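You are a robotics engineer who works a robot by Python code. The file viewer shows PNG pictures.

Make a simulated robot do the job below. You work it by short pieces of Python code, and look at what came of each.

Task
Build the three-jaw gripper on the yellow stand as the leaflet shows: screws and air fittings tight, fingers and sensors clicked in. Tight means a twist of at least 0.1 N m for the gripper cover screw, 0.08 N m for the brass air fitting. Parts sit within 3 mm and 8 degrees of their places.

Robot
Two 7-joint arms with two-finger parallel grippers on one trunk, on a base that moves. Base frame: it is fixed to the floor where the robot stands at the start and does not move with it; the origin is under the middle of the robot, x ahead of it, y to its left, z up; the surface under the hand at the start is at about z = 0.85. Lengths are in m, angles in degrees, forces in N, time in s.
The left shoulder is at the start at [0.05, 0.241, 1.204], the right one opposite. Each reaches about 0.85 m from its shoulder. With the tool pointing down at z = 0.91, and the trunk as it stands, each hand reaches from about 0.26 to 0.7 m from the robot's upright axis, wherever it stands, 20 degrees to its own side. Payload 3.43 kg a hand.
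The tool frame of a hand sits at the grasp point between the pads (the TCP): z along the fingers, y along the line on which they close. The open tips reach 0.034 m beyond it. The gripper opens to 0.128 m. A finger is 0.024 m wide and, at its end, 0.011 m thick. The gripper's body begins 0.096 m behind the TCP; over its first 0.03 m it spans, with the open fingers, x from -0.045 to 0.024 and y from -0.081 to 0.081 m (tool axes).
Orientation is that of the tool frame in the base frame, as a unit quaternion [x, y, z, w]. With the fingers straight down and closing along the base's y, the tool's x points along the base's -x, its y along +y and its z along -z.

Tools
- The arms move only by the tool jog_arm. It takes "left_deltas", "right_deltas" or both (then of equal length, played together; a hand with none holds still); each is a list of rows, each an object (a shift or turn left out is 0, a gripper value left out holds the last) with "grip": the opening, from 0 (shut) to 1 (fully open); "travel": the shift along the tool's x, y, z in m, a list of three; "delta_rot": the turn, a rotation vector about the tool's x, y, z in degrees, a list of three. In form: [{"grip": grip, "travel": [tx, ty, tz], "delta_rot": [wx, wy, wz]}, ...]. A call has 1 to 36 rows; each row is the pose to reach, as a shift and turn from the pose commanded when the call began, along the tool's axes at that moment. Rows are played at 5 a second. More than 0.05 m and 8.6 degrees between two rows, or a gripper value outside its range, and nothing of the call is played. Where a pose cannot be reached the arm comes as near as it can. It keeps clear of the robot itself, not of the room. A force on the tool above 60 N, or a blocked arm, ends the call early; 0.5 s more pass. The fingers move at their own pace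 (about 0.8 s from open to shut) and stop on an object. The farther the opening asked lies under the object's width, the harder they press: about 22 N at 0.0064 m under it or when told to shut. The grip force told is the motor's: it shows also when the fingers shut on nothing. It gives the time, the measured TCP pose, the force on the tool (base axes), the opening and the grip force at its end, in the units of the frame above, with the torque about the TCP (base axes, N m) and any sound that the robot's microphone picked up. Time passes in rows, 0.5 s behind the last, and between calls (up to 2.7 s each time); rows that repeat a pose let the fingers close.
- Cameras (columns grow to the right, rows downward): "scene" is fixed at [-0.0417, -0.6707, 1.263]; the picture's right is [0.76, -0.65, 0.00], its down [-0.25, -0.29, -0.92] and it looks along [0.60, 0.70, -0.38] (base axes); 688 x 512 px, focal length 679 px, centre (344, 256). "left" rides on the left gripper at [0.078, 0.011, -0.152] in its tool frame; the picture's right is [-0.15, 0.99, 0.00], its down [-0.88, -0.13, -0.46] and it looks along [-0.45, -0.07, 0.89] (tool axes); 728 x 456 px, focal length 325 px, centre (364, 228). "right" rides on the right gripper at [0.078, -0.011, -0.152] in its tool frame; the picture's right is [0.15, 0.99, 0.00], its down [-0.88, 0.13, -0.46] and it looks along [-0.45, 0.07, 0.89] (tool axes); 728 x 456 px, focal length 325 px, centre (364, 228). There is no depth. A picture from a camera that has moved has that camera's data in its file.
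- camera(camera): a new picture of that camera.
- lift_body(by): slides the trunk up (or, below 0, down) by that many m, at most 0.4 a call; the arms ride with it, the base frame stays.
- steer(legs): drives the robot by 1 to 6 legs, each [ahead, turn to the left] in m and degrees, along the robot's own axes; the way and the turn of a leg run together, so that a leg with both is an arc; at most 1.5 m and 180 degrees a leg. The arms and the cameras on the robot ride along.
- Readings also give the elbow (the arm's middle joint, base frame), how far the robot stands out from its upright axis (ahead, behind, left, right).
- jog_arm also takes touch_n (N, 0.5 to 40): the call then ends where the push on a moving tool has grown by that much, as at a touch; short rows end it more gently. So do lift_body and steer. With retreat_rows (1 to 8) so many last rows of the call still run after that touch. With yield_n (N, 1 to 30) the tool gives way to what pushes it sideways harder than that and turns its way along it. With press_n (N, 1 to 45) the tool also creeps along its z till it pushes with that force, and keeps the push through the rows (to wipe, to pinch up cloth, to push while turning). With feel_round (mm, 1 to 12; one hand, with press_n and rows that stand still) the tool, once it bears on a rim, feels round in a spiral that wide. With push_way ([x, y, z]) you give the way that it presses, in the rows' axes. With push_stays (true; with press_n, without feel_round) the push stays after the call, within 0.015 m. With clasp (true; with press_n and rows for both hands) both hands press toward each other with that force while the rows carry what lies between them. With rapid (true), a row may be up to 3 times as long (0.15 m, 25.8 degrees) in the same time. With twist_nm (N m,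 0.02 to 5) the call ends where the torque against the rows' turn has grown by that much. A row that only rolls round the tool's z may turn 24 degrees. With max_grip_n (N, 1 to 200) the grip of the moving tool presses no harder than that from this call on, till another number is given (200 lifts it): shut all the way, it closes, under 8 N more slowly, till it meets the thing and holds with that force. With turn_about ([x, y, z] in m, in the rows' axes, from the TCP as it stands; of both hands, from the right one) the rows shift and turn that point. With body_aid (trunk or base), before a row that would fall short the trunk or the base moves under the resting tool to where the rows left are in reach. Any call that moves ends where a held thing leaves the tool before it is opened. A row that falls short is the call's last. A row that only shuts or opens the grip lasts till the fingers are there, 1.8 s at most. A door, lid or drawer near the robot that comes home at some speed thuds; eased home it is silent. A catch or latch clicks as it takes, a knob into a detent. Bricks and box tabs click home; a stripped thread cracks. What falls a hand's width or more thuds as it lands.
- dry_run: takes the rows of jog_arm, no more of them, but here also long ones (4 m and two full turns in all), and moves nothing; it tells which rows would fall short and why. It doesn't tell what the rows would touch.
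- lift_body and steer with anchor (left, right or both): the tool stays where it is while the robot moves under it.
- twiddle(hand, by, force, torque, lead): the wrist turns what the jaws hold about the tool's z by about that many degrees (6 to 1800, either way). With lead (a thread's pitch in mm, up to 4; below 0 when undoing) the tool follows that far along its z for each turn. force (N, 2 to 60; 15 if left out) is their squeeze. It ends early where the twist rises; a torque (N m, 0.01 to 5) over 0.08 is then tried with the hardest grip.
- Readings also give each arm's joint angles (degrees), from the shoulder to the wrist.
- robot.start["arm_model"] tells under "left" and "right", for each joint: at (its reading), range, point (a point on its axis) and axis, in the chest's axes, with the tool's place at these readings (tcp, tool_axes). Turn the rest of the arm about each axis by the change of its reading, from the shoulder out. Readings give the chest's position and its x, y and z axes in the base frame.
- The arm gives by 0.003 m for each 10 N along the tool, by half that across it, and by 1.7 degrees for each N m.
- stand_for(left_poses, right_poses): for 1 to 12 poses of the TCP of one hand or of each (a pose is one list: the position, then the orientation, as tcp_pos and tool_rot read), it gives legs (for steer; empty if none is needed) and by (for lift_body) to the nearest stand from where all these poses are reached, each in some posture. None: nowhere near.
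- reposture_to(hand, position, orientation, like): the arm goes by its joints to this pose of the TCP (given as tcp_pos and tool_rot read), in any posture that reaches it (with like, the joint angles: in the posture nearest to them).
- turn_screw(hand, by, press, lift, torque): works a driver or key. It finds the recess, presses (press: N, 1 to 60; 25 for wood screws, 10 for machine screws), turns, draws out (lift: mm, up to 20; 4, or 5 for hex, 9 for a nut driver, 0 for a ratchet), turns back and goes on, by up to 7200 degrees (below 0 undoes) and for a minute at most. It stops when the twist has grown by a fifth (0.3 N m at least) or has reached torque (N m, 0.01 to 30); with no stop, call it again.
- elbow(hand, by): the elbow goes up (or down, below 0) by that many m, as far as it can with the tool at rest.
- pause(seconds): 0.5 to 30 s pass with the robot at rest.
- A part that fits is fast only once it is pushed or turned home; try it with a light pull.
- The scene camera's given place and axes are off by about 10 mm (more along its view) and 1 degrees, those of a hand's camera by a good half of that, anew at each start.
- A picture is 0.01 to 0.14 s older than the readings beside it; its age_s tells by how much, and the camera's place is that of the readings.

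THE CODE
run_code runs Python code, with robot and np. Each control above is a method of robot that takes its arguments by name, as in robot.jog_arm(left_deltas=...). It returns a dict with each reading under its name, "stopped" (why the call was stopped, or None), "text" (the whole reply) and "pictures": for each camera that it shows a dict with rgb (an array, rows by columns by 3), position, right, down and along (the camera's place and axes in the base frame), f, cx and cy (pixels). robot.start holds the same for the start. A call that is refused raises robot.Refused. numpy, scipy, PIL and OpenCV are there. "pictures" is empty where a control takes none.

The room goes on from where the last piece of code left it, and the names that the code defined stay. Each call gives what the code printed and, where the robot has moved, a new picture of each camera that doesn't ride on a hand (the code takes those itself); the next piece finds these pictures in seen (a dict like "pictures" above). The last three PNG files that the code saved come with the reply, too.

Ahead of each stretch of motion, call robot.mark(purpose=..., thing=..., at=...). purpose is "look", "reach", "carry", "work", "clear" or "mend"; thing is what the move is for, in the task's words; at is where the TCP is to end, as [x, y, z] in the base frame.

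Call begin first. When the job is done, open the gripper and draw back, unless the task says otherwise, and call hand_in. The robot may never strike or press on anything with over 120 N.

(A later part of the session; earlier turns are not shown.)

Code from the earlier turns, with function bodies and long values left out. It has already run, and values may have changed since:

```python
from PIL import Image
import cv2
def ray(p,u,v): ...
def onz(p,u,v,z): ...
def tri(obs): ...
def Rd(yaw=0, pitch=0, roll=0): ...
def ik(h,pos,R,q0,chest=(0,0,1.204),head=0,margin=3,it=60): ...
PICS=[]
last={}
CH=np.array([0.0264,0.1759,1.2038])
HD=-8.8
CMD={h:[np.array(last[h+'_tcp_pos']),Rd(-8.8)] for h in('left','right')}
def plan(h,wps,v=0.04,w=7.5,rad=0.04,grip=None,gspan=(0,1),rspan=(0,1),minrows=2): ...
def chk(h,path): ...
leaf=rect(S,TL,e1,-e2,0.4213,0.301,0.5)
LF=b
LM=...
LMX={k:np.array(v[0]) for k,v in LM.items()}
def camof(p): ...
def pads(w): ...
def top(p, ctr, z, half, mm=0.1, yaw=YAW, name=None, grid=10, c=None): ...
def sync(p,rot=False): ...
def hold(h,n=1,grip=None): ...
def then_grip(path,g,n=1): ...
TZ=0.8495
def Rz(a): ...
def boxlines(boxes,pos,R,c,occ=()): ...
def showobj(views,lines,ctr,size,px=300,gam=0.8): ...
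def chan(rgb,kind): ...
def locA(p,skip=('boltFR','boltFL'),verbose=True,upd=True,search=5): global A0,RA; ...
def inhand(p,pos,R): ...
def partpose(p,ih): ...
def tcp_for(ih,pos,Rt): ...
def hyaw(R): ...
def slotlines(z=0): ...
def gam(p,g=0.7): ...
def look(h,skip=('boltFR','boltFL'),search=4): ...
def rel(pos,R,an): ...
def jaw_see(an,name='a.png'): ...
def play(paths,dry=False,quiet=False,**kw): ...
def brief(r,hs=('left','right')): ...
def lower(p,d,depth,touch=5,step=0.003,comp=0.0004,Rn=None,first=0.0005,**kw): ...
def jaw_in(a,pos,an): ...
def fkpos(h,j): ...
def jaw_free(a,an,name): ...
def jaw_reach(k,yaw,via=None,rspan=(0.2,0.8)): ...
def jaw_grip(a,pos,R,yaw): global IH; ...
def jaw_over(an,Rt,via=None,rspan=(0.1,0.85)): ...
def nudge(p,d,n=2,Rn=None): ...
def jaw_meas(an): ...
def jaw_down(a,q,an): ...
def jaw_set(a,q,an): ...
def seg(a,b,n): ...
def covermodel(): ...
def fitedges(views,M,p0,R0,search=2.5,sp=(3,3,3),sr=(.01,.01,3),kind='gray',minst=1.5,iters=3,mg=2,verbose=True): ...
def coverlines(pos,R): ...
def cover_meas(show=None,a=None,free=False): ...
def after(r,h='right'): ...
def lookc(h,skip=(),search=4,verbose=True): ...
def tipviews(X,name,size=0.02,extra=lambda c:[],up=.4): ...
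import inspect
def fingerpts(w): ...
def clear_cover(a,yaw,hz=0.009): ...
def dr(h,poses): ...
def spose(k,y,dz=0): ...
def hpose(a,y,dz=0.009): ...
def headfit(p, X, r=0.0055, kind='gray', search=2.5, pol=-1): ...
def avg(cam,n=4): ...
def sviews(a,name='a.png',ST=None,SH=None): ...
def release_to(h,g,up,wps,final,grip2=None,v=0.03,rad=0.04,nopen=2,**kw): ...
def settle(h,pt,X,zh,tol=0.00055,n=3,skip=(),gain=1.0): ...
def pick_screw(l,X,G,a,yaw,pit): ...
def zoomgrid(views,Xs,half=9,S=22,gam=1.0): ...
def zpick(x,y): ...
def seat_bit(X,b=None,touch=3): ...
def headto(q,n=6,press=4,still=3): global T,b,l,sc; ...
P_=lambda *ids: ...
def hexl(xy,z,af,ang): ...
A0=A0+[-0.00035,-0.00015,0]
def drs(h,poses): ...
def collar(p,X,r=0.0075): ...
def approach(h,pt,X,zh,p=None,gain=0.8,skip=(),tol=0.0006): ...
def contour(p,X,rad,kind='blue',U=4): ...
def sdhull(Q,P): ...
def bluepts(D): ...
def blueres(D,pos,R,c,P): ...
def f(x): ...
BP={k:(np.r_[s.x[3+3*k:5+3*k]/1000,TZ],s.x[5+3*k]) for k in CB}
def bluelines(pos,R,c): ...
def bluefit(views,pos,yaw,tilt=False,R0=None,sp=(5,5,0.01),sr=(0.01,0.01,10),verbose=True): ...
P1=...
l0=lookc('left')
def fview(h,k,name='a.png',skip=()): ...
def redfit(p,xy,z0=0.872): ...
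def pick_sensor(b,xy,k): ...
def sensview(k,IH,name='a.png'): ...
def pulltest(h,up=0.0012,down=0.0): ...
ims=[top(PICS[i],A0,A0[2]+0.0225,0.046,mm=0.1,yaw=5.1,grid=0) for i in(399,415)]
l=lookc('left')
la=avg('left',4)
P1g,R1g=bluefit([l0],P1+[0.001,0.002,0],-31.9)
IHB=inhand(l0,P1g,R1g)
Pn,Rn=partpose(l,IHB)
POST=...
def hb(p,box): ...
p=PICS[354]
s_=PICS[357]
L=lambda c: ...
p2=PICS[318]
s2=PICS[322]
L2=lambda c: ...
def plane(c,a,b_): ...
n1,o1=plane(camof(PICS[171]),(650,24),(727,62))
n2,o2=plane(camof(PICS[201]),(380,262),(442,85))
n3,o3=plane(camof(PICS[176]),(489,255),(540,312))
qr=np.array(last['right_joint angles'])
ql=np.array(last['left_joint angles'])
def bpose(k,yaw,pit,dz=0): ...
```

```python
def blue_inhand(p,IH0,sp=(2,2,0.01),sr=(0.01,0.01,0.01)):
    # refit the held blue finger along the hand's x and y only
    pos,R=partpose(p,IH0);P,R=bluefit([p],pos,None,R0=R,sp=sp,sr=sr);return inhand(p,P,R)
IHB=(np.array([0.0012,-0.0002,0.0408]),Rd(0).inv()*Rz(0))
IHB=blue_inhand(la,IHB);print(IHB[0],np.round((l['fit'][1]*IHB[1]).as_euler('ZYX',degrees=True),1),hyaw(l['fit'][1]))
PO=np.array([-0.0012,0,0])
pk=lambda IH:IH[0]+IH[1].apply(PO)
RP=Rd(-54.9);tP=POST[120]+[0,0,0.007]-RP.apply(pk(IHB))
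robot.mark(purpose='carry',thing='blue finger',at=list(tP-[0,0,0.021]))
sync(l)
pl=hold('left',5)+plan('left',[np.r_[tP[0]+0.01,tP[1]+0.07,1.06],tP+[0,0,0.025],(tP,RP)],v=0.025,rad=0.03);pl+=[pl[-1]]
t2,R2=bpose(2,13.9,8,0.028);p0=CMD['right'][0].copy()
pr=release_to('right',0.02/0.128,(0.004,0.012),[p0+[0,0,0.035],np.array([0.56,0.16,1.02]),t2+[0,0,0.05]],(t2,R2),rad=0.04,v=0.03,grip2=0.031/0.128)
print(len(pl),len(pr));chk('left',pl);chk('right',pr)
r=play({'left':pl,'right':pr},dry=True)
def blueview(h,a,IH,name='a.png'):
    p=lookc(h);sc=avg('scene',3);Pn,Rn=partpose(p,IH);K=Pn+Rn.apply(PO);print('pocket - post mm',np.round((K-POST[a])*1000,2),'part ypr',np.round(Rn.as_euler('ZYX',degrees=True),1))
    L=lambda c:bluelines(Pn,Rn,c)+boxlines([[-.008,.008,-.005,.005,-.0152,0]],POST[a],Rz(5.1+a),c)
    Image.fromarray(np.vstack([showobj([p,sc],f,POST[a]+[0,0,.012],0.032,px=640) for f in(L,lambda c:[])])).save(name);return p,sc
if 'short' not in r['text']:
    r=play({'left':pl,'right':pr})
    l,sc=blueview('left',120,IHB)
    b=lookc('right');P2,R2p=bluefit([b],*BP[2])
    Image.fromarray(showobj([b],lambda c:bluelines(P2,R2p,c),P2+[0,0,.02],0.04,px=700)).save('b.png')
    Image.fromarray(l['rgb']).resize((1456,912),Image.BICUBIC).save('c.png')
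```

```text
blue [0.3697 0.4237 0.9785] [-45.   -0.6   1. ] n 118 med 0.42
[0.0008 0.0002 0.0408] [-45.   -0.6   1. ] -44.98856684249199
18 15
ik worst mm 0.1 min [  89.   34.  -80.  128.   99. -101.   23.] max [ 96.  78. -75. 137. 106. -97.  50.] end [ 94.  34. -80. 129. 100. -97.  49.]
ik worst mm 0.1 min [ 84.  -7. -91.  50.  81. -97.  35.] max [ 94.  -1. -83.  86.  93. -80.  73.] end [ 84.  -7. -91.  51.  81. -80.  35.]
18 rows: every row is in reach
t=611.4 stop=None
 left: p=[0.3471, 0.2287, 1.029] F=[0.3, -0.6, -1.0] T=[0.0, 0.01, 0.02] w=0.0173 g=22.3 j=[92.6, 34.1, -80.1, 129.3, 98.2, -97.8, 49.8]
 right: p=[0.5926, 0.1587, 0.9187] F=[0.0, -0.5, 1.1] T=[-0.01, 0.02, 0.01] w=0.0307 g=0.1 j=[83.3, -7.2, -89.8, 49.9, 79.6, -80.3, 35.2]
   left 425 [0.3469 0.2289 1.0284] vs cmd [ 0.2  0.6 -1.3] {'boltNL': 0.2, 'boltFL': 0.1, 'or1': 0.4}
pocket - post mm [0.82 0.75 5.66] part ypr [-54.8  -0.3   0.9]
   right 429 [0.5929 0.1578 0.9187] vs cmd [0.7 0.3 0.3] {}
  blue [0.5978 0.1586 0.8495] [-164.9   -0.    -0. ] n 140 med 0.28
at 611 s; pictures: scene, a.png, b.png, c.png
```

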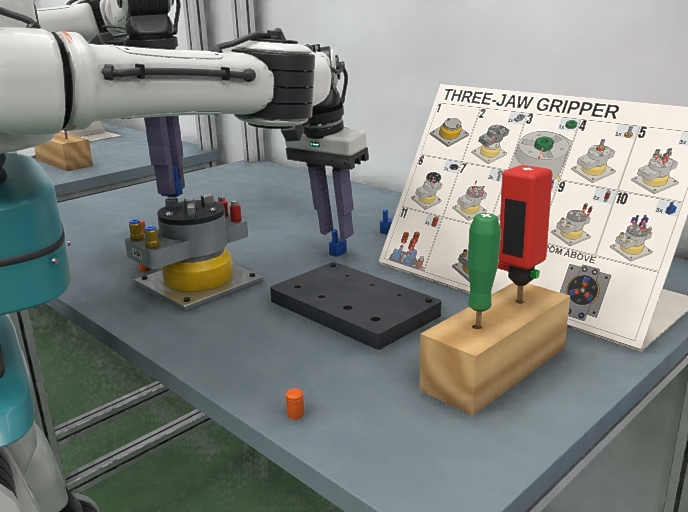

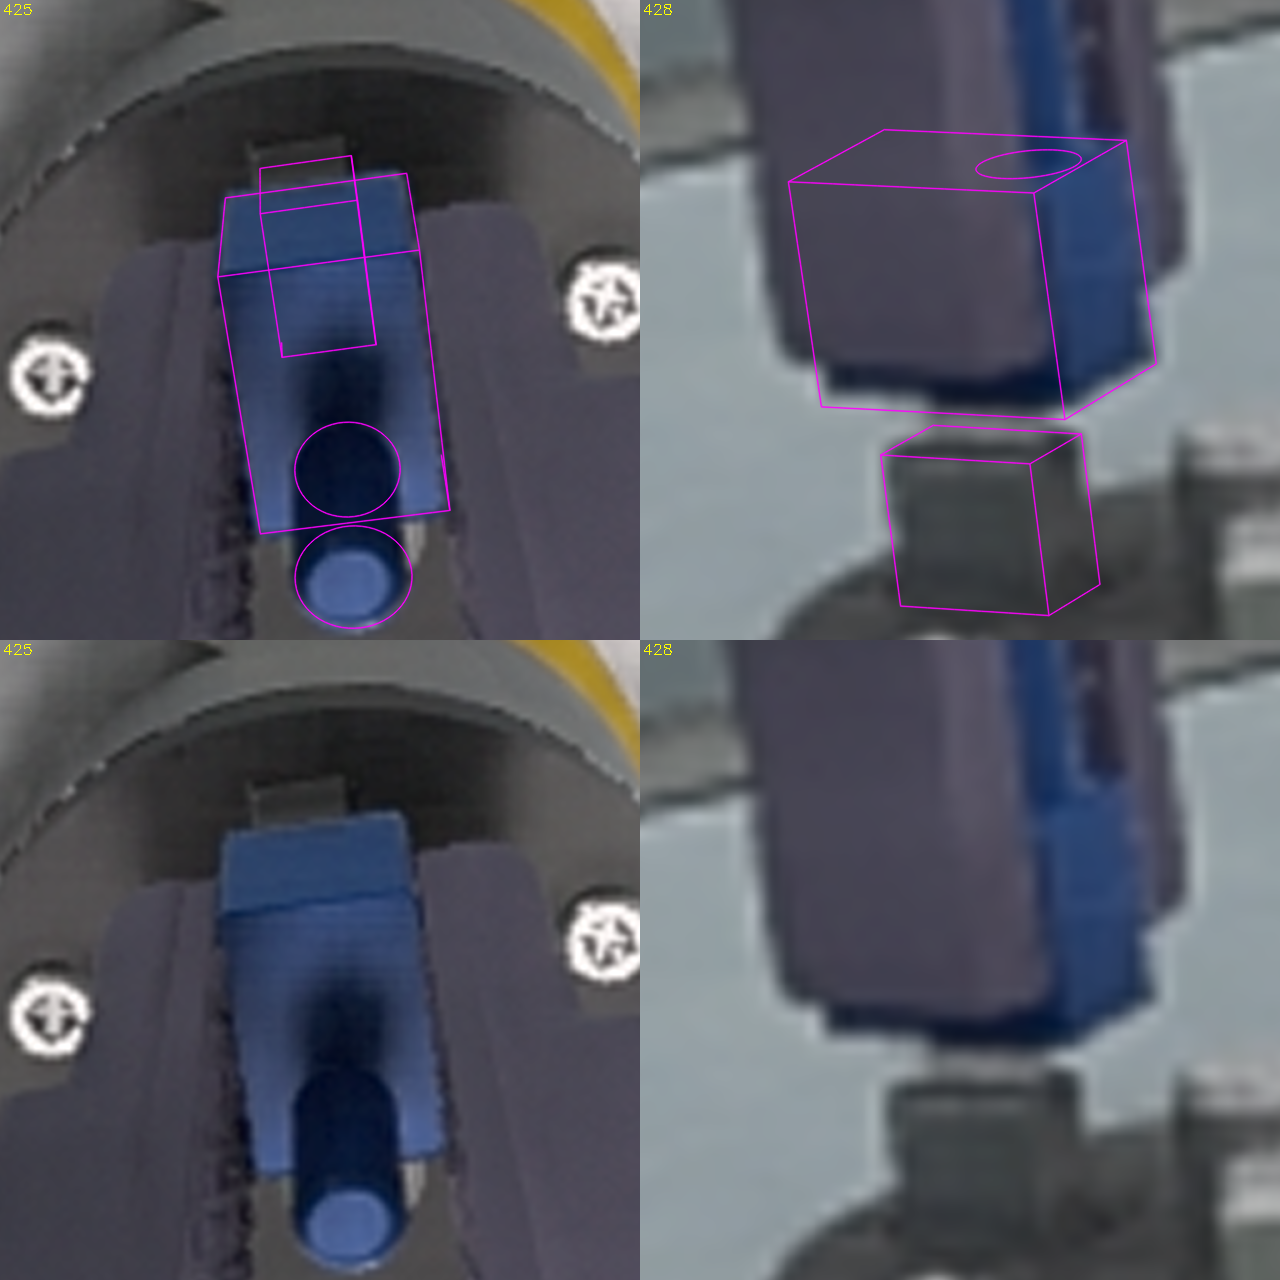

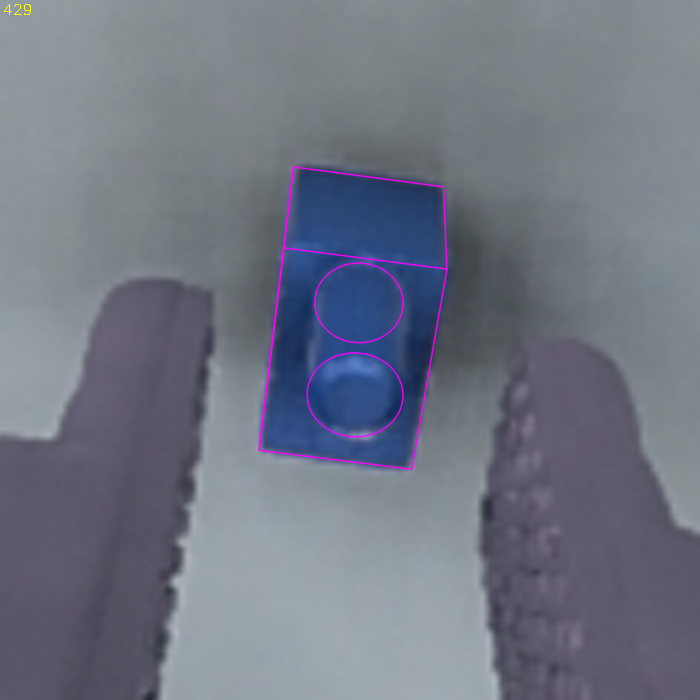

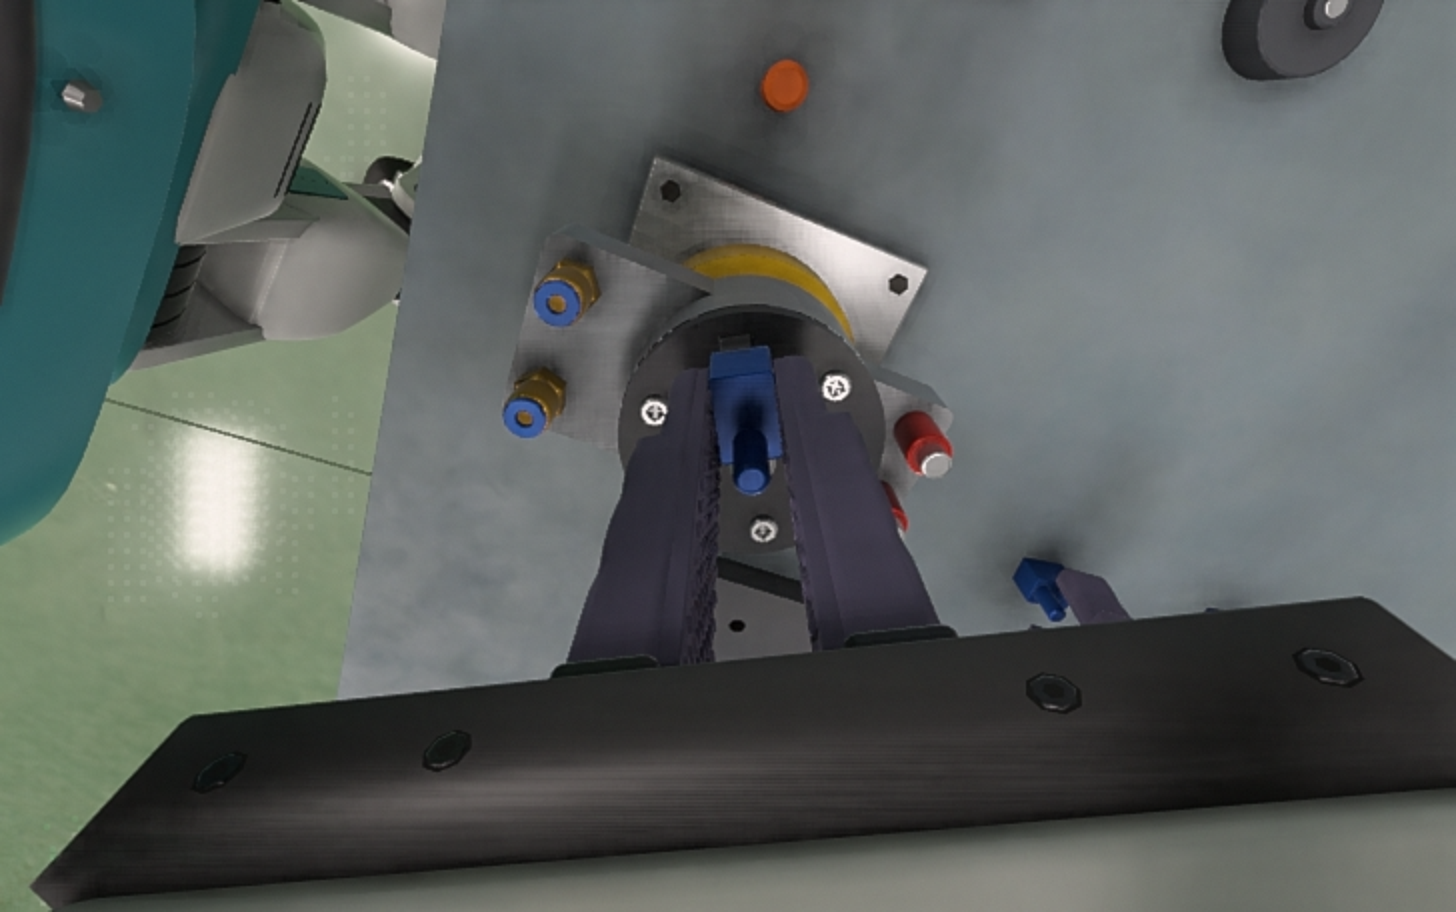

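```python
IHB=(IHB[0]+[0,-0.0003,0],IHB[1]);PT=POST[120]+[-0.0004,-0.0003,0]
K=l['fit'][0]+l['fit'][1].apply(pk(IHB));d=PT+[0,0,0.0035]-K;d[:2]*=0.8;sync(l);sync(b)
BP[2]=(P2,194.6);t2,R2=bpose(2,14.6,8,0.0005)
pr=then_grip(plan('right',[(t2,R2)],v=0.008,minrows=4),0.0,2)
pl=plan('left',[CMD['left'][0]+d],v=0.003,minrows=3)
r=play({'left':pl,'right':pr})
b0=lookc('right');P2g,R2g=bluefit([b0],P2,194.6);IHB2=inhand(b0,P2g,R2g);print(IHB2[0])
Image.fromarray(showobj([b0],lambda c:bluelines(P2g,R2g,c),P2+[0,0,.02],0.035,px=700)).save('b.png')
h='left'
l,d=settle(h,pk(IHB),PT,0.002,tol=0.0007,n=2,gain=0.9)
if np.linalg.norm(d[:2])<0.0009:
    r=lower(l,d*0.5,-d[2]+0.0165,touch=5,step=0.002,comp=0.0,first=0.001)
l,sc=blueview('left',120,IHB)
```

```text
t=613.6 stop=None
 left: p=[0.3473, 0.2281, 1.0272] F=[0.0, -1.2, 0.1] T=[-0.01, -0.04, 0.02] w=0.0173 g=21.5 j=[92.4, 33.9, -80.2, 129.4, 97.9, -97.7, 50.1]
 right: p=[0.5929, 0.1558, 0.889] F=[-1.2, -0.2, 0.5] T=[0.03, 0.01, 0.03] w=0.0175 g=21.9 j=[80.4, -7.6, -90.6, 48.2, 78.0, -77.8, 33.3]
   right 430 [0.5935 0.1554 0.889 ] vs cmd [ 0.2 -2.1 -1.8] {}
  blue [0.5986 0.1568 0.8495] [-166.1   -0.    -0. ] n 55 med 0.1
[0.0001 0.0002 0.0399]
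   left 431 [0.3464 0.2278 1.0272] vs cmd [ 0.2 -0.4  0.9] {'boltNL': 0.2, 'boltFL': 0.0, 'or1': 0.5}
  err mm [ 0.4  -0.24  4.39]
  shift mm [-0.2   0.12  0.  ]
t=616.4 stop=stopped in row 11 (left hand): the force on the tool changed by as much as was asked; the commanded pose now lies on the row's line, as far along as the tool got
 left: p=[0.3451, 0.2289, 1.0091] F=[1.6, -0.5, -1.2] T=[0.03, -0.03, 0.03] w=0.0173 g=22.0 j=[90.3, 34.2, -82.1, 130.3, 94.6, -96.5, 50.3]
 heard: snap
   left 432 [0.345  0.2286 1.0085] vs cmd [-1.2  0.6 -0.6] {'boltNL': 0.3, 'boltFL': 0.1, 'or1': 0.6}
pocket - post mm [ -1.32   0.31 -14.22] part ypr [-54.8  -0.3   1. ]
at 616 s; pictures: scene, b.png, a.png
```

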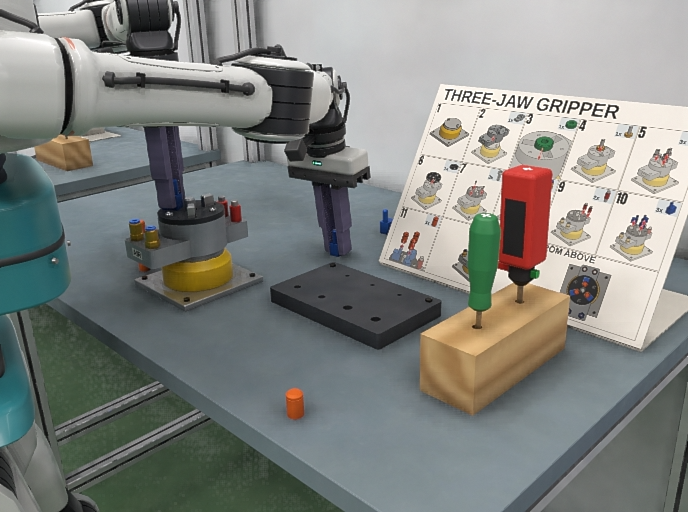

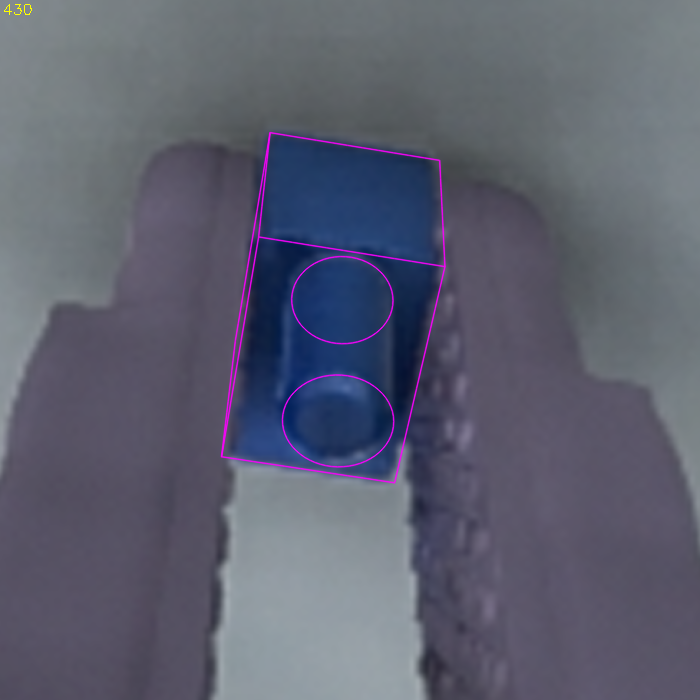

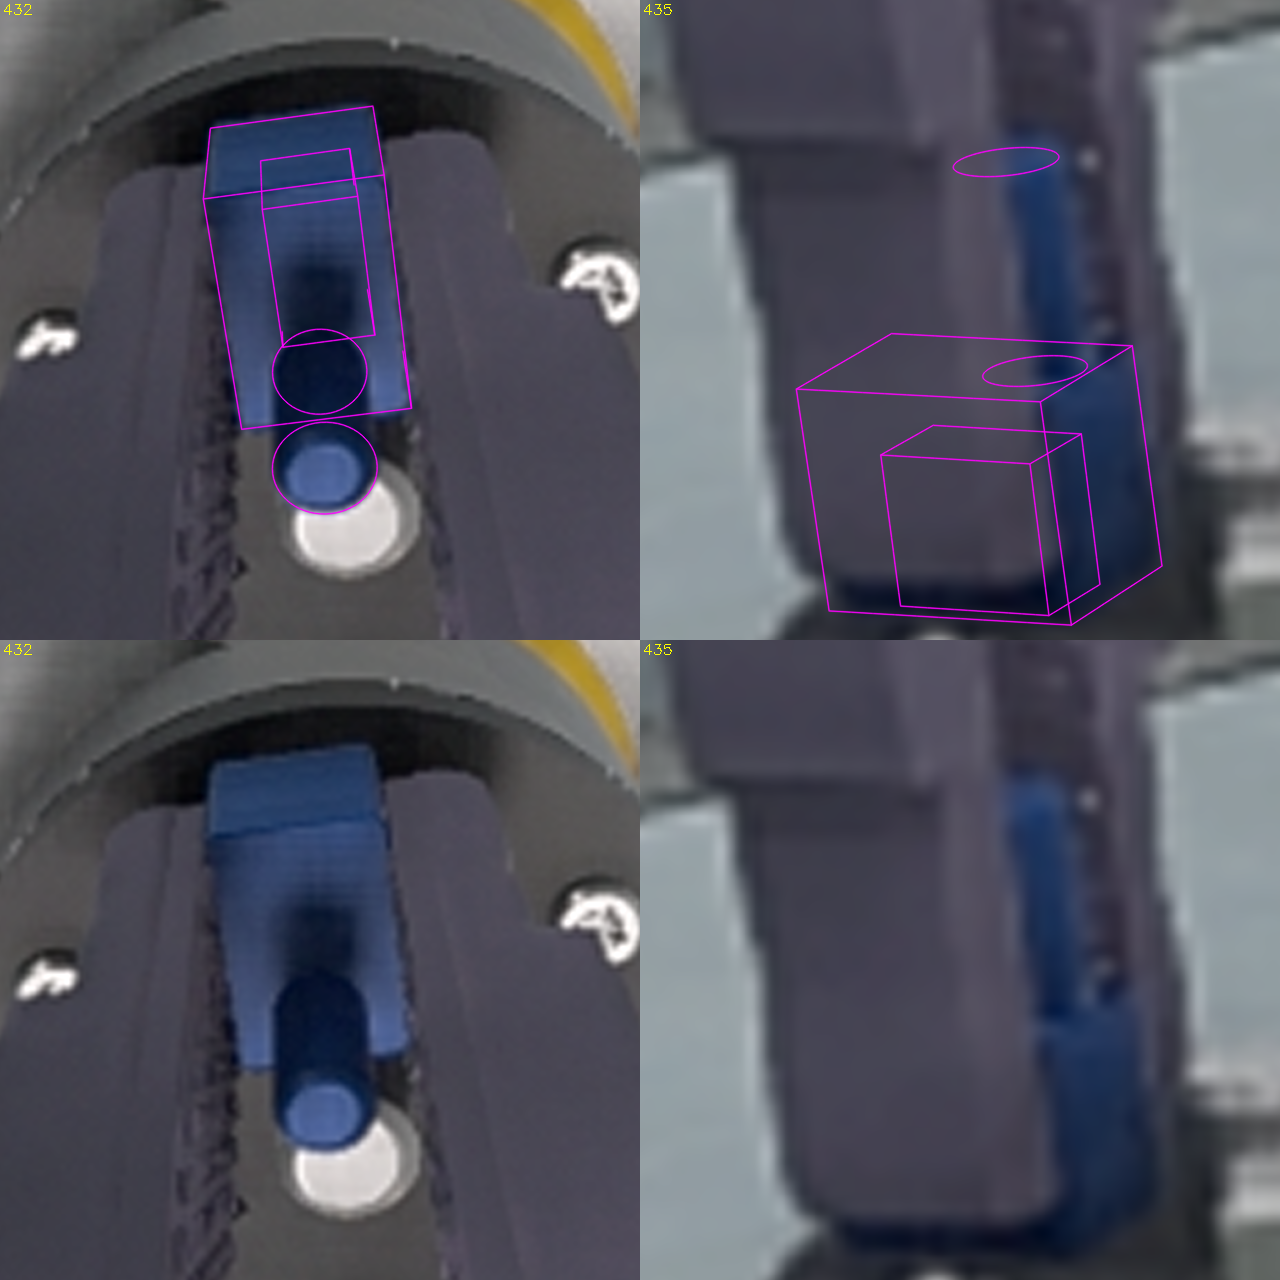

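```python
robot.mark(purpose='work',thing='blue finger',at=list(CMD['left'][0]))
r=pulltest('left',0.0012)
if r['left_mean force'][2]<-2:
    PO=np.array([-0.0006,0,0])
    IHB2=(IHB2[0]*[1,0,1],Rd(0,8).inv()*Rz(180))
    RP=Rd(5.1,8);tP=POST[0]+[0,0,0.007]-RP.apply(pk(IHB2))
    robot.mark(purpose='carry',thing='second blue finger',at=list(tP-[0,0,0.021]))
    CMD['left'][0]=l['fit'][0]+[0,0,0.001];p0=CMD['left'][0].copy();t3,R3=bpose(3,15.3,22,0.03)
    pl=release_to('left',0.026/0.128,(0.004,0.012,0.026),[p0+[0,0,0.065],np.array([0.45,0.37,1.07]),np.array([0.64,0.27,1.02]),t3+[-0.005,0.004,0.05]],(t3,R3),rad=0.06,v=0.03,grip2=0.033/0.128)
    sync(b0);q0=CMD['right'][0].copy()
    pr=hold('right',2)+release_to('right',None,(0.003,0.010),[q0+[0,0,0.10],np.array([0.50,0.09,1.05]),np.r_[tP[0]+0.01,tP[1]-0.04,1.06],tP+[0,0,0.022]],(tP,RP),nopen=0,rad=0.04,v=0.022)
    print(len(pl),len(pr));chk('left',pl);chk('right',pr)
    n=max(len(pl),len(pr));D=[np.linalg.norm(pl[min(i,len(pl)-1)][0][:2]-pr[min(i,len(pr)-1)][0][:2]) for i in range(n)];print(np.round(D,2))
    r=play({'left':pl,'right':pr},dry=True)
```

```text
t=617.4 stop=None
 left: p=[0.3456, 0.2284, 1.0093] F=[0.4, -0.2, -6.3] T=[0.01, 0.01, -0.01] w=0.0173 g=22.3 j=[90.3, 34.2, -82.0, 130.2, 94.7, -96.4, 50.1]
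  pull: mean [0.85, -0.61, -6.02] rose mm 0.2
29 27
ik worst mm 0.1 min [  82.    5.  -88.   44.   63. -102.   42.] max [ 97.  58. -74. 130. 105. -77.  67.] end [ 82.   5. -88.  44.  63. -77.  67.]
ik worst mm 0.1 min [ 81.  -7. -90.  49.  78. -98.  34.] max [ 96.  14. -80. 102.  90. -78.  87.] end [ 94.  -1. -83. 100.  88. -95.  87.]
[0.26 0.26 0.26 0.26 0.26 0.26 0.26 0.26 0.25 0.24 0.24 0.24 0.25 0.25 0.25 0.24 0.23 0.22 0.22 0.23 0.25 0.27 0.29 0.3  0.32 0.33 0.33 0.33 0.33]
29 rows: every row is in reach
at 617 s; pictures: scene
```

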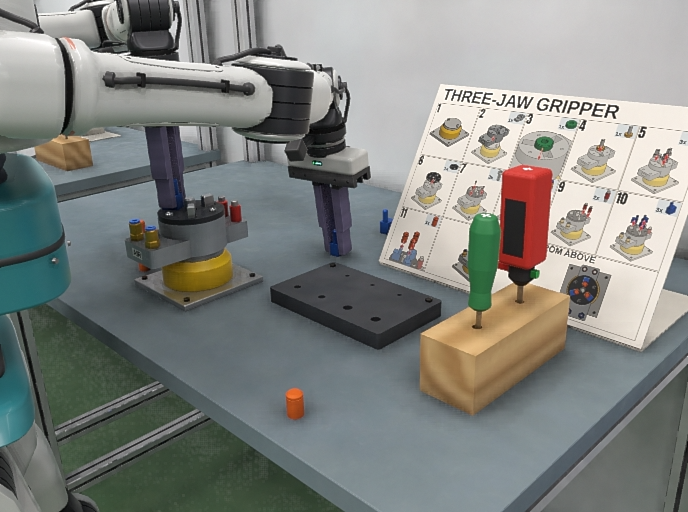

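```python
r=play({'left':pl,'right':pr})
b,sc=blueview('right',0,IHB2)
l=lookc('left');P3,R3p=bluefit([l],*BP[3])
Image.fromarray(showobj([l],lambda c:bluelines(P3,R3p,c),P3+[0,0,.02],0.04,px=700)).save('b.png')
Image.fromarray(np.vstack([l['rgb'],b['rgb']])).resize((1092,1368),Image.BICUBIC).save('c.png')
```

```text
t=624.5 stop=None
 left: p=[0.7197, 0.1777, 0.9291] F=[-1.3, 0.0, 0.2] T=[-0.02, 0.04, -0.02] w=0.0329 g=0.0 j=[82.6, 5.1, -87.3, 45.2, 61.9, -76.6, 67.5]
 right: p=[0.385, 0.2075, 1.0278] F=[0.2, -0.9, -0.4] T=[0.0, -0.01, 0.02] w=0.0175 g=22.3 j=[94.0, -1.0, -83.3, 100.1, 87.1, -95.5, 86.7]
   right 436 [0.386  0.2079 1.0285] vs cmd [-0.7  0.4  0. ] {'boltNR': 0.1, 'boltNL': 0.1, 'or1': 0.3, 'trR': 0.1}
pocket - post mm [-0.74  0.29  7.02] part ypr [-174.7   -0.1    0.2]
   left 440 [0.7193 0.178  0.9287] vs cmd [2.5 0.5 7.7] {}
  blue [0.7291 0.1813 0.8495] [-165.   -0.   -0.] n 150 med 0.26
at 625 s; pictures: scene, a.png, b.png, c.png
```

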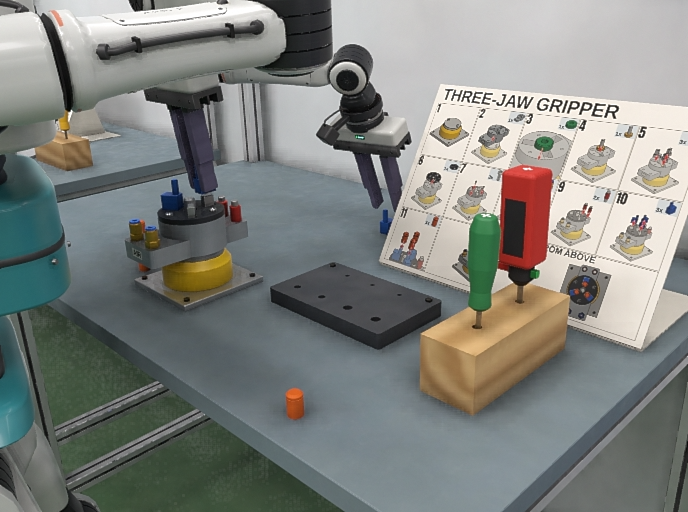

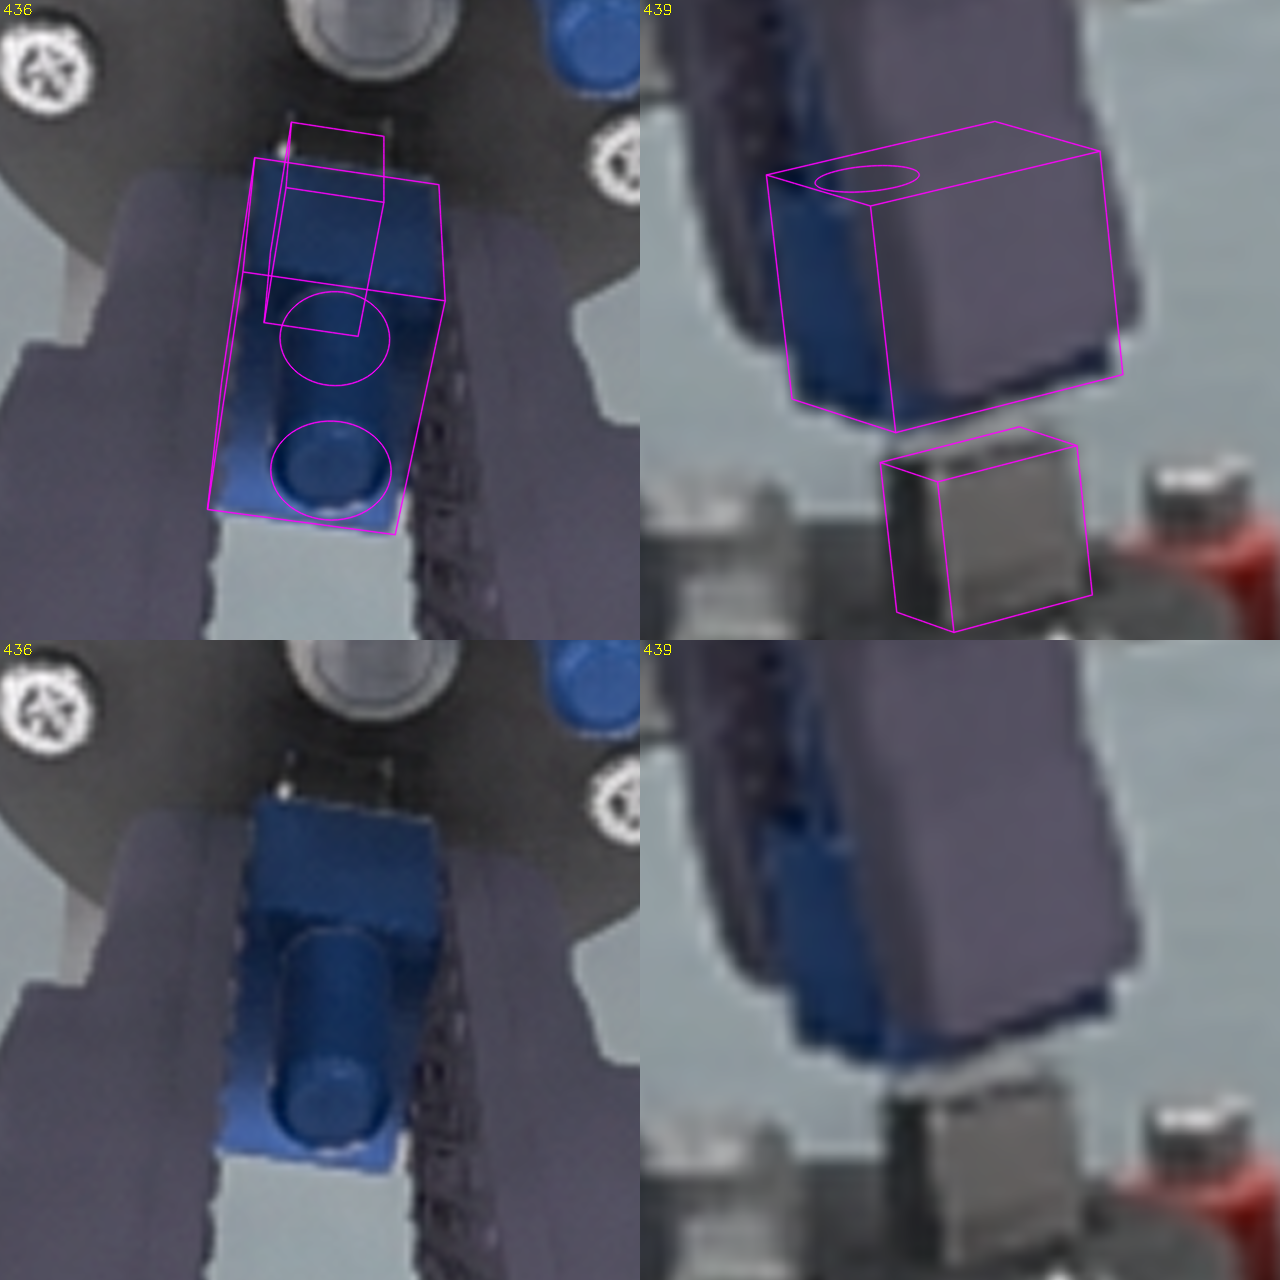

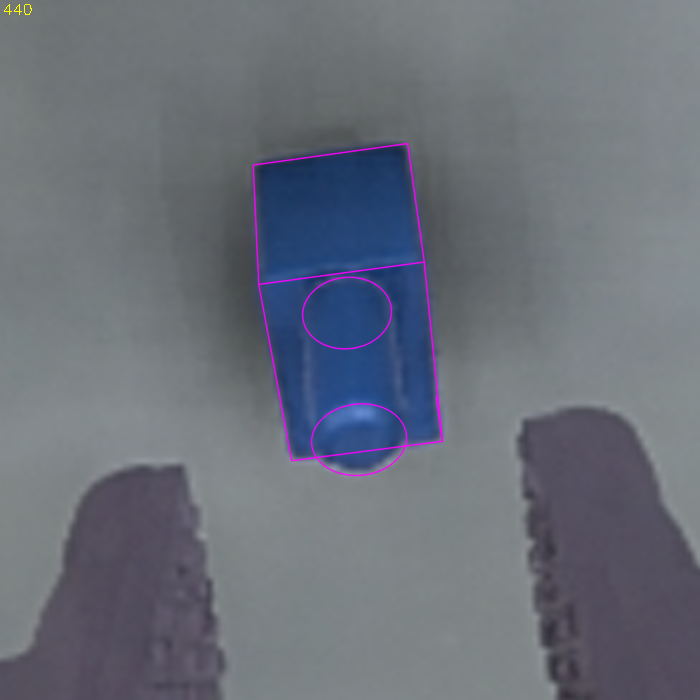

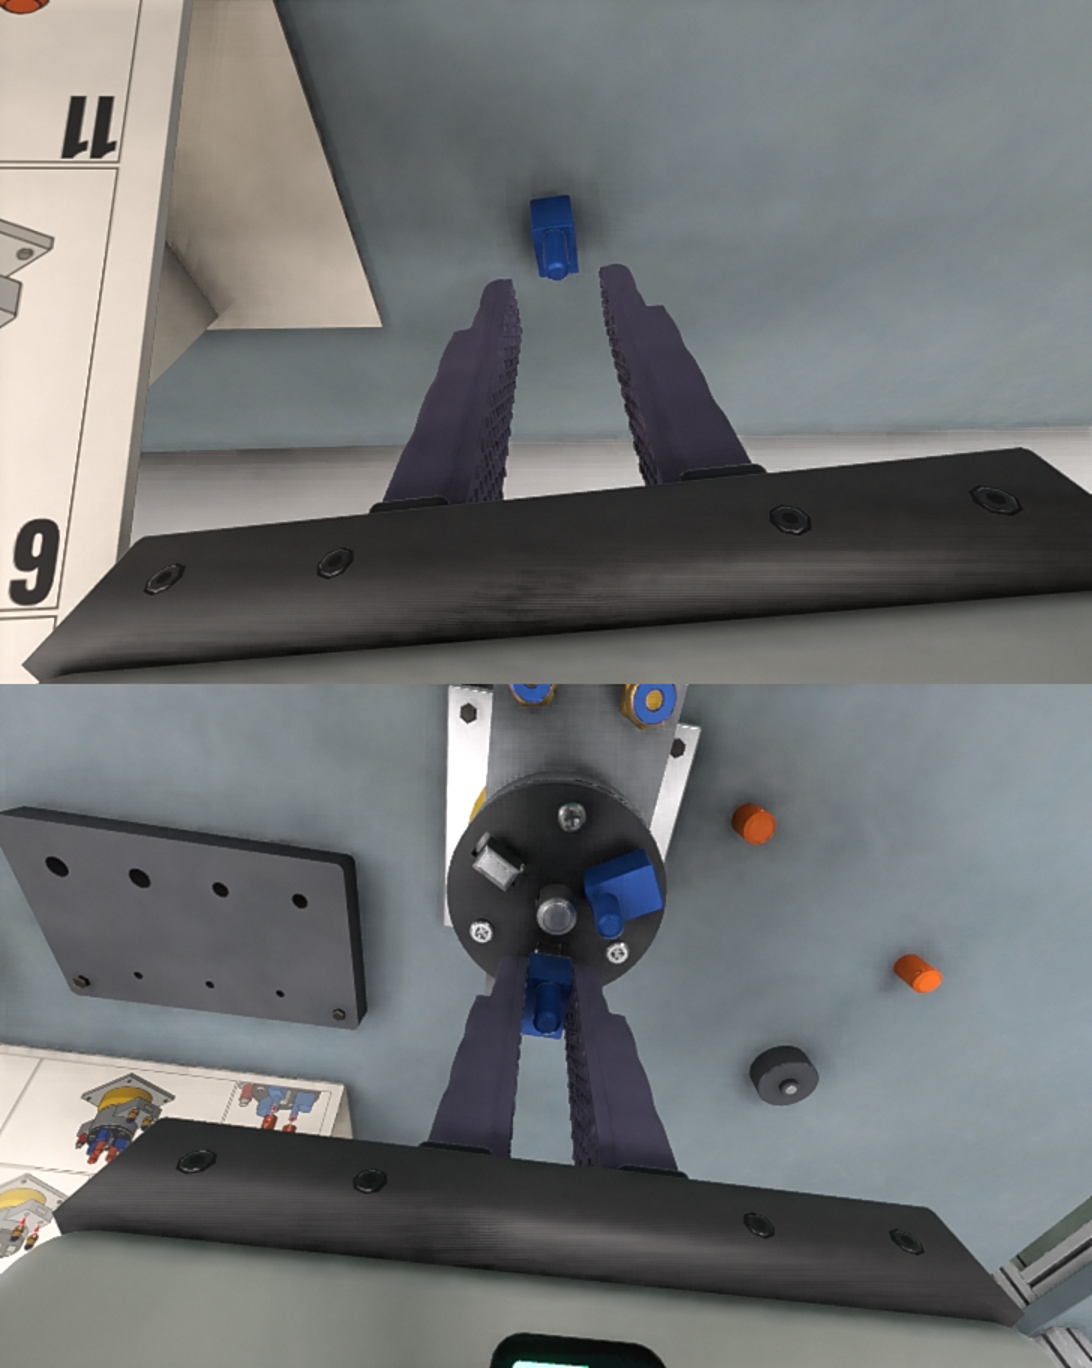

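```python
robot.mark(purpose='carry',thing='second blue finger onto its jaw post',at=[0.3867,0.2076,1.008])
b,d=approach('right',pk(IHB2),POST[0],0.002,p=b,gain=0.7,tol=0.0007)
print(d)
b,sc=blueview('right',0,IHB2)
```

```text
right 441 [0.3862 0.2079 1.0243] vs cmd [-0.3  0.2 -0.1] {'boltNR': 0.2, 'boltNL': 0.2, 'or1': 0.3, 'trR': 0.1}
  err mm [-0.53  0.32  2.85]
[ 0.0005 -0.0003 -0.0029]
   right 442 [0.3862 0.2079 1.0243] vs cmd [-0.3  0.2 -0.2] {'boltNR': 0.2, 'boltNL': 0.2, 'or1': 0.3, 'trR': 0.1}
pocket - post mm [-0.52  0.32  2.84] part ypr [-174.7   -0.1    0.2]
at 625 s; pictures: scene, a.png
```

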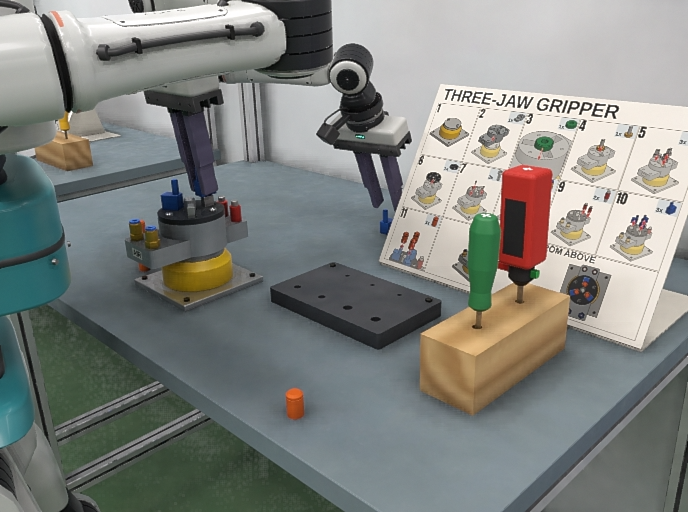

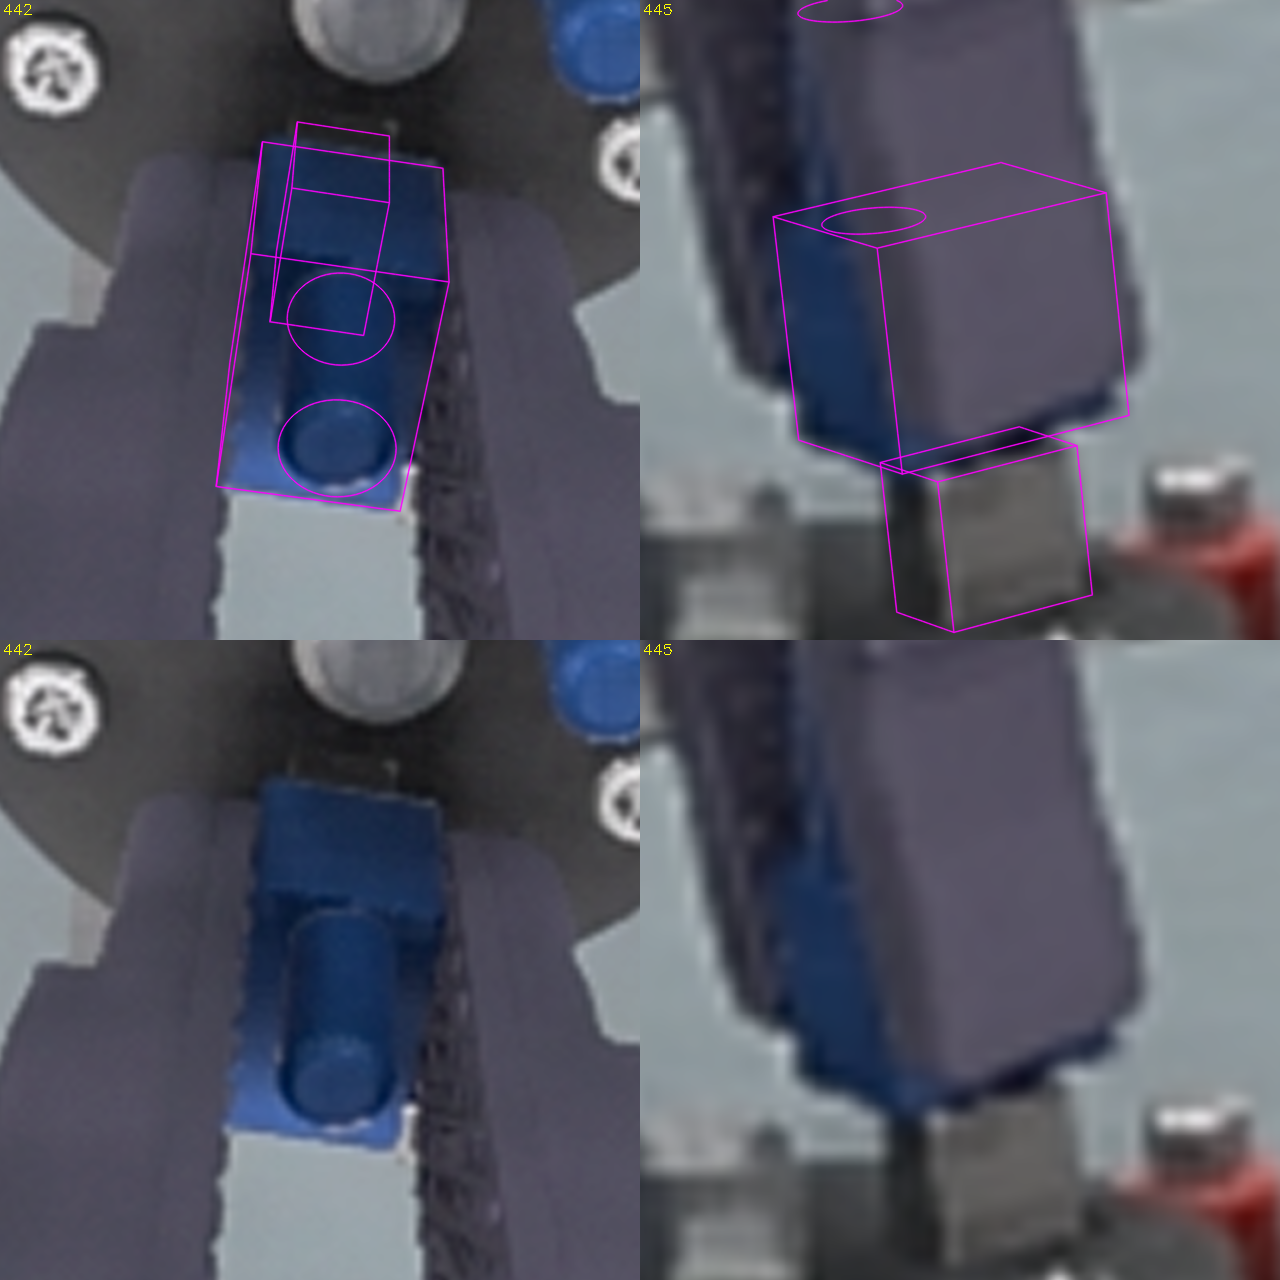

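View a.png

```text
The path a.png is not an absolute path, it should start with `/`. Maybe you meant /a.png?
```

```python
robot.mark(purpose='work',thing='press second blue finger onto its post',at=[0.3867,0.2076,1.007])
r=lower(b,d*0.6,-d[2]+0.0165,touch=5,step=0.002,comp=0,first=0.001)
print(r['text'][-500:]); print('depth mm',(b['fit'][0][2]-last['right_tcp_pos'][2]+d[2])*1000)
```

```text
shift mm [ 0.32 -0.19  0.  ]
t=628.4 stop=stopped in row 11 (right hand): the force on the tool changed by as much as was asked; the commanded pose now lies on the row's line, as far along as the tool got
 right: p=[0.3856, 0.2081, 1.0082] F=[-0.2, -0.4, -1.3] T=[-0.01, 0.01, 0.01] w=0.0175 g=21.3 j=[92.0, -0.9, -85.3, 100.6, 84.8, -94.0, 87.0]
 heard: snap
ight joints allow a turn about the tool's z of: [90.0, -250.0]
trunk travel left (down, up): [-0.377, 0.024]
robot x, y, heading: [0.0271, 0.177, -8.8]
stands out: [0.718, 0.28, 0.313, 0.293]
chest position: [0.0259, 0.1736, 1.2071]
chest axes: [[0.9883, -0.1526, 0.0], [0.1526, 0.9883, 0.0], [0.0, 0.0, 1.0]]
heard: snap
stops so far: 1
stopped in row 11 (right hand): the force on the tool changed by as much as was asked; the commanded pose now lies on the row's line, as far along as the tool got
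depth mm 13.223580683305315
at 628 s; pictures: scene
```

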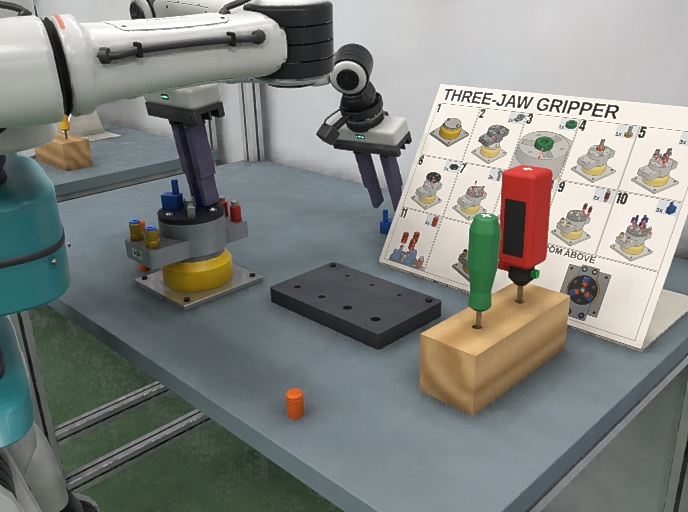

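```python
robot.mark(purpose='work',thing='light pull on second blue finger',at=[0.3856,0.2081,1.009])
r=pulltest('right',0.0012)
b=lookc('right');Pn,Rn=partpose(b,IHB2);print('base above A0',(Pn-A0)*1000 if 'A0' in globals() else Pn)
print(LM.keys())
```

```text
t=629.4 stop=None
 right: p=[0.3858, 0.2081, 1.0086] F=[-0.4, 0.6, -5.4] T=[0.01, 0.08, 0.02] w=0.0175 g=22.0 j=[91.9, -0.9, -85.2, 100.3, 85.2, -94.1, 86.7]
  pull: mean [-0.13, 0.39, -5.37] rose mm 0.4
   right 446 [0.3862 0.2075 1.0079] vs cmd [-0.3 -0.2 -1.5] {'boltNR': 0.5, 'boltNL': 0.8, 'or1': 0.7, 'trR': 0.1}
base above A0 [28.6014  1.9921  8.9591]
dict_keys(['boltNR', 'boltNL', 'boltFR', 'boltFL', 'or1', 'or3', 'trR'])
at 629 s; pictures: scene
```

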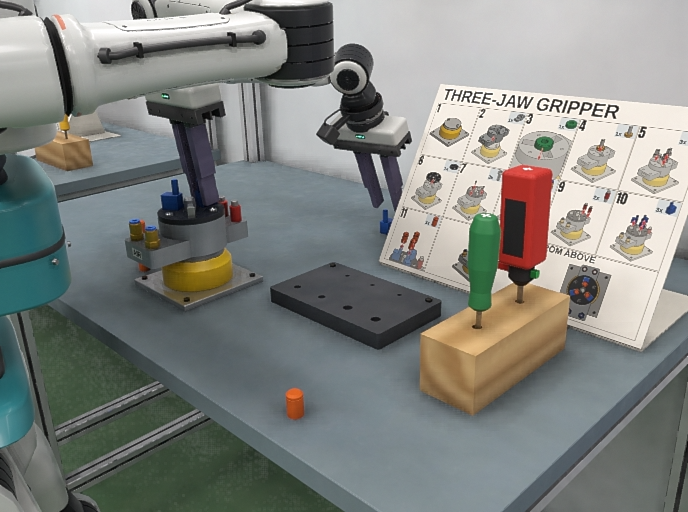

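```python
print({k:np.round(LMX[k],4) for k in LM})
def cpose(xy,yaw,pit,dz=0,zt=0.012):
    R=Rd(yaw,pit);return np.r_[xy[:2],TZ+zt+dz]-R.apply([0,0,0.034]),R
O3=np.array([0.2759,-0.1726]);O1=np.array([0.3243,0.3165]);O2=np.array([0.388,0.476])
for yaw in(-30,-10,5,30):
  for pit in(0,8):
    print(yaw,pit,end=' ');chk('right',plan('right',[CMD['right'][0]+[0,0,.065],[0.33,0.0,1.07],cpose(O3,yaw,pit,0.05)])+[(*cpose(O3,yaw,pit,0),None)])
l=lookc('left')
print(last['left_tcp_pos'],CMD['left'][0],bpose(3,15,22,0)[0],BP[3], P3)
P3n,R3n=bluefit([l],np.r_[P3[:2],TZ],195)
```

```text
{'boltNR': array([0.311 , 0.1421, 0.8611]), 'boltNL': array([0.299 , 0.2577, 0.8612]), 'boltFR': array([0.4265, 0.154 , 0.8611]), 'boltFL': array([0.4144, 0.2694, 0.8612]), 'or1': array([0.3243, 0.3164, 0.8649]), 'or3': array([ 0.2761, -0.1729,  0.8649]), 'trR': array([ 0.5423, -0.1047,  0.8719])}
-30 0 ik worst mm 0.1 min [  68.   -1.  -84.   99.   76. -104.   77.] max [ 97.  81. -72. 138. 101. -82.  98.] end [ 68.  80. -84. 136.  76. -82.  78.]
-30 8 ik worst mm 16.4 min [  88.   -1. -144.  100.   69. -104.   83.] max [129.  79. -73. 141.  98. -69. 100.] end [ 121.   75. -144.  141.   69.  -69.   88.]
-10 0 ik worst mm 0.1 min [  67.   -1.  -84.   99.   76. -104.   57.] max [ 97.  81. -72. 138. 100. -82.  90.] end [ 67.  80. -83. 136.  76. -82.  58.]
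-10 8 ik worst mm 16.4 min [  87.   -1. -144.  100.   69. -103.   59.] max [129.  83. -72. 141.  98. -69.  92.] end [ 122.   80. -144.  141.   69.  -69.   64.]
5 0 ik worst mm 0.1 min [  67.   -1.  -84.   99.   76. -104.   42.] max [ 97.  81. -71. 138. 100. -82.  87.] end [ 67.  80. -82. 136.  76. -82.  43.]
5 8 ik worst mm 14.4 min [  86.   -1. -132.  100.   69. -102.   41.] max [116.  87. -71. 141.  98. -70.  87.] end [ 112.   85. -132.  141.   69.  -70.   45.]
30 0 ik worst mm 0.1 min [  66.   -1.  -84.   99.   76. -104.   17.] max [ 97.  81. -71. 138. 100. -82.  87.] end [ 66.  80. -81. 136.  76. -82.  18.]
30 8 ik worst mm 8.1 min [  76.   -1.  -95.  100.   73. -101.   13.] max [ 97.  90. -70. 141.  98. -70.  87.] end [ 76.  88. -95. 139.  73. -70.  14.]
   left 447 [0.7203 0.1783 0.9294] vs cmd [3.5 0.8 8.4] {}
[0.7203, 0.1776, 0.9298] [0.7167 0.1775 0.921 ] [0.7167 0.1776 0.891 ] (array([0.729 , 0.1809, 0.8495]), np.float64(195.32742278723768)) [0.7291 0.1813 0.8495]
  blue [0.7298 0.1821 0.8495] [-165.   -0.   -0.] n 150 med 0.23
at 629 s; pictures: none, as the robot has not moved
```

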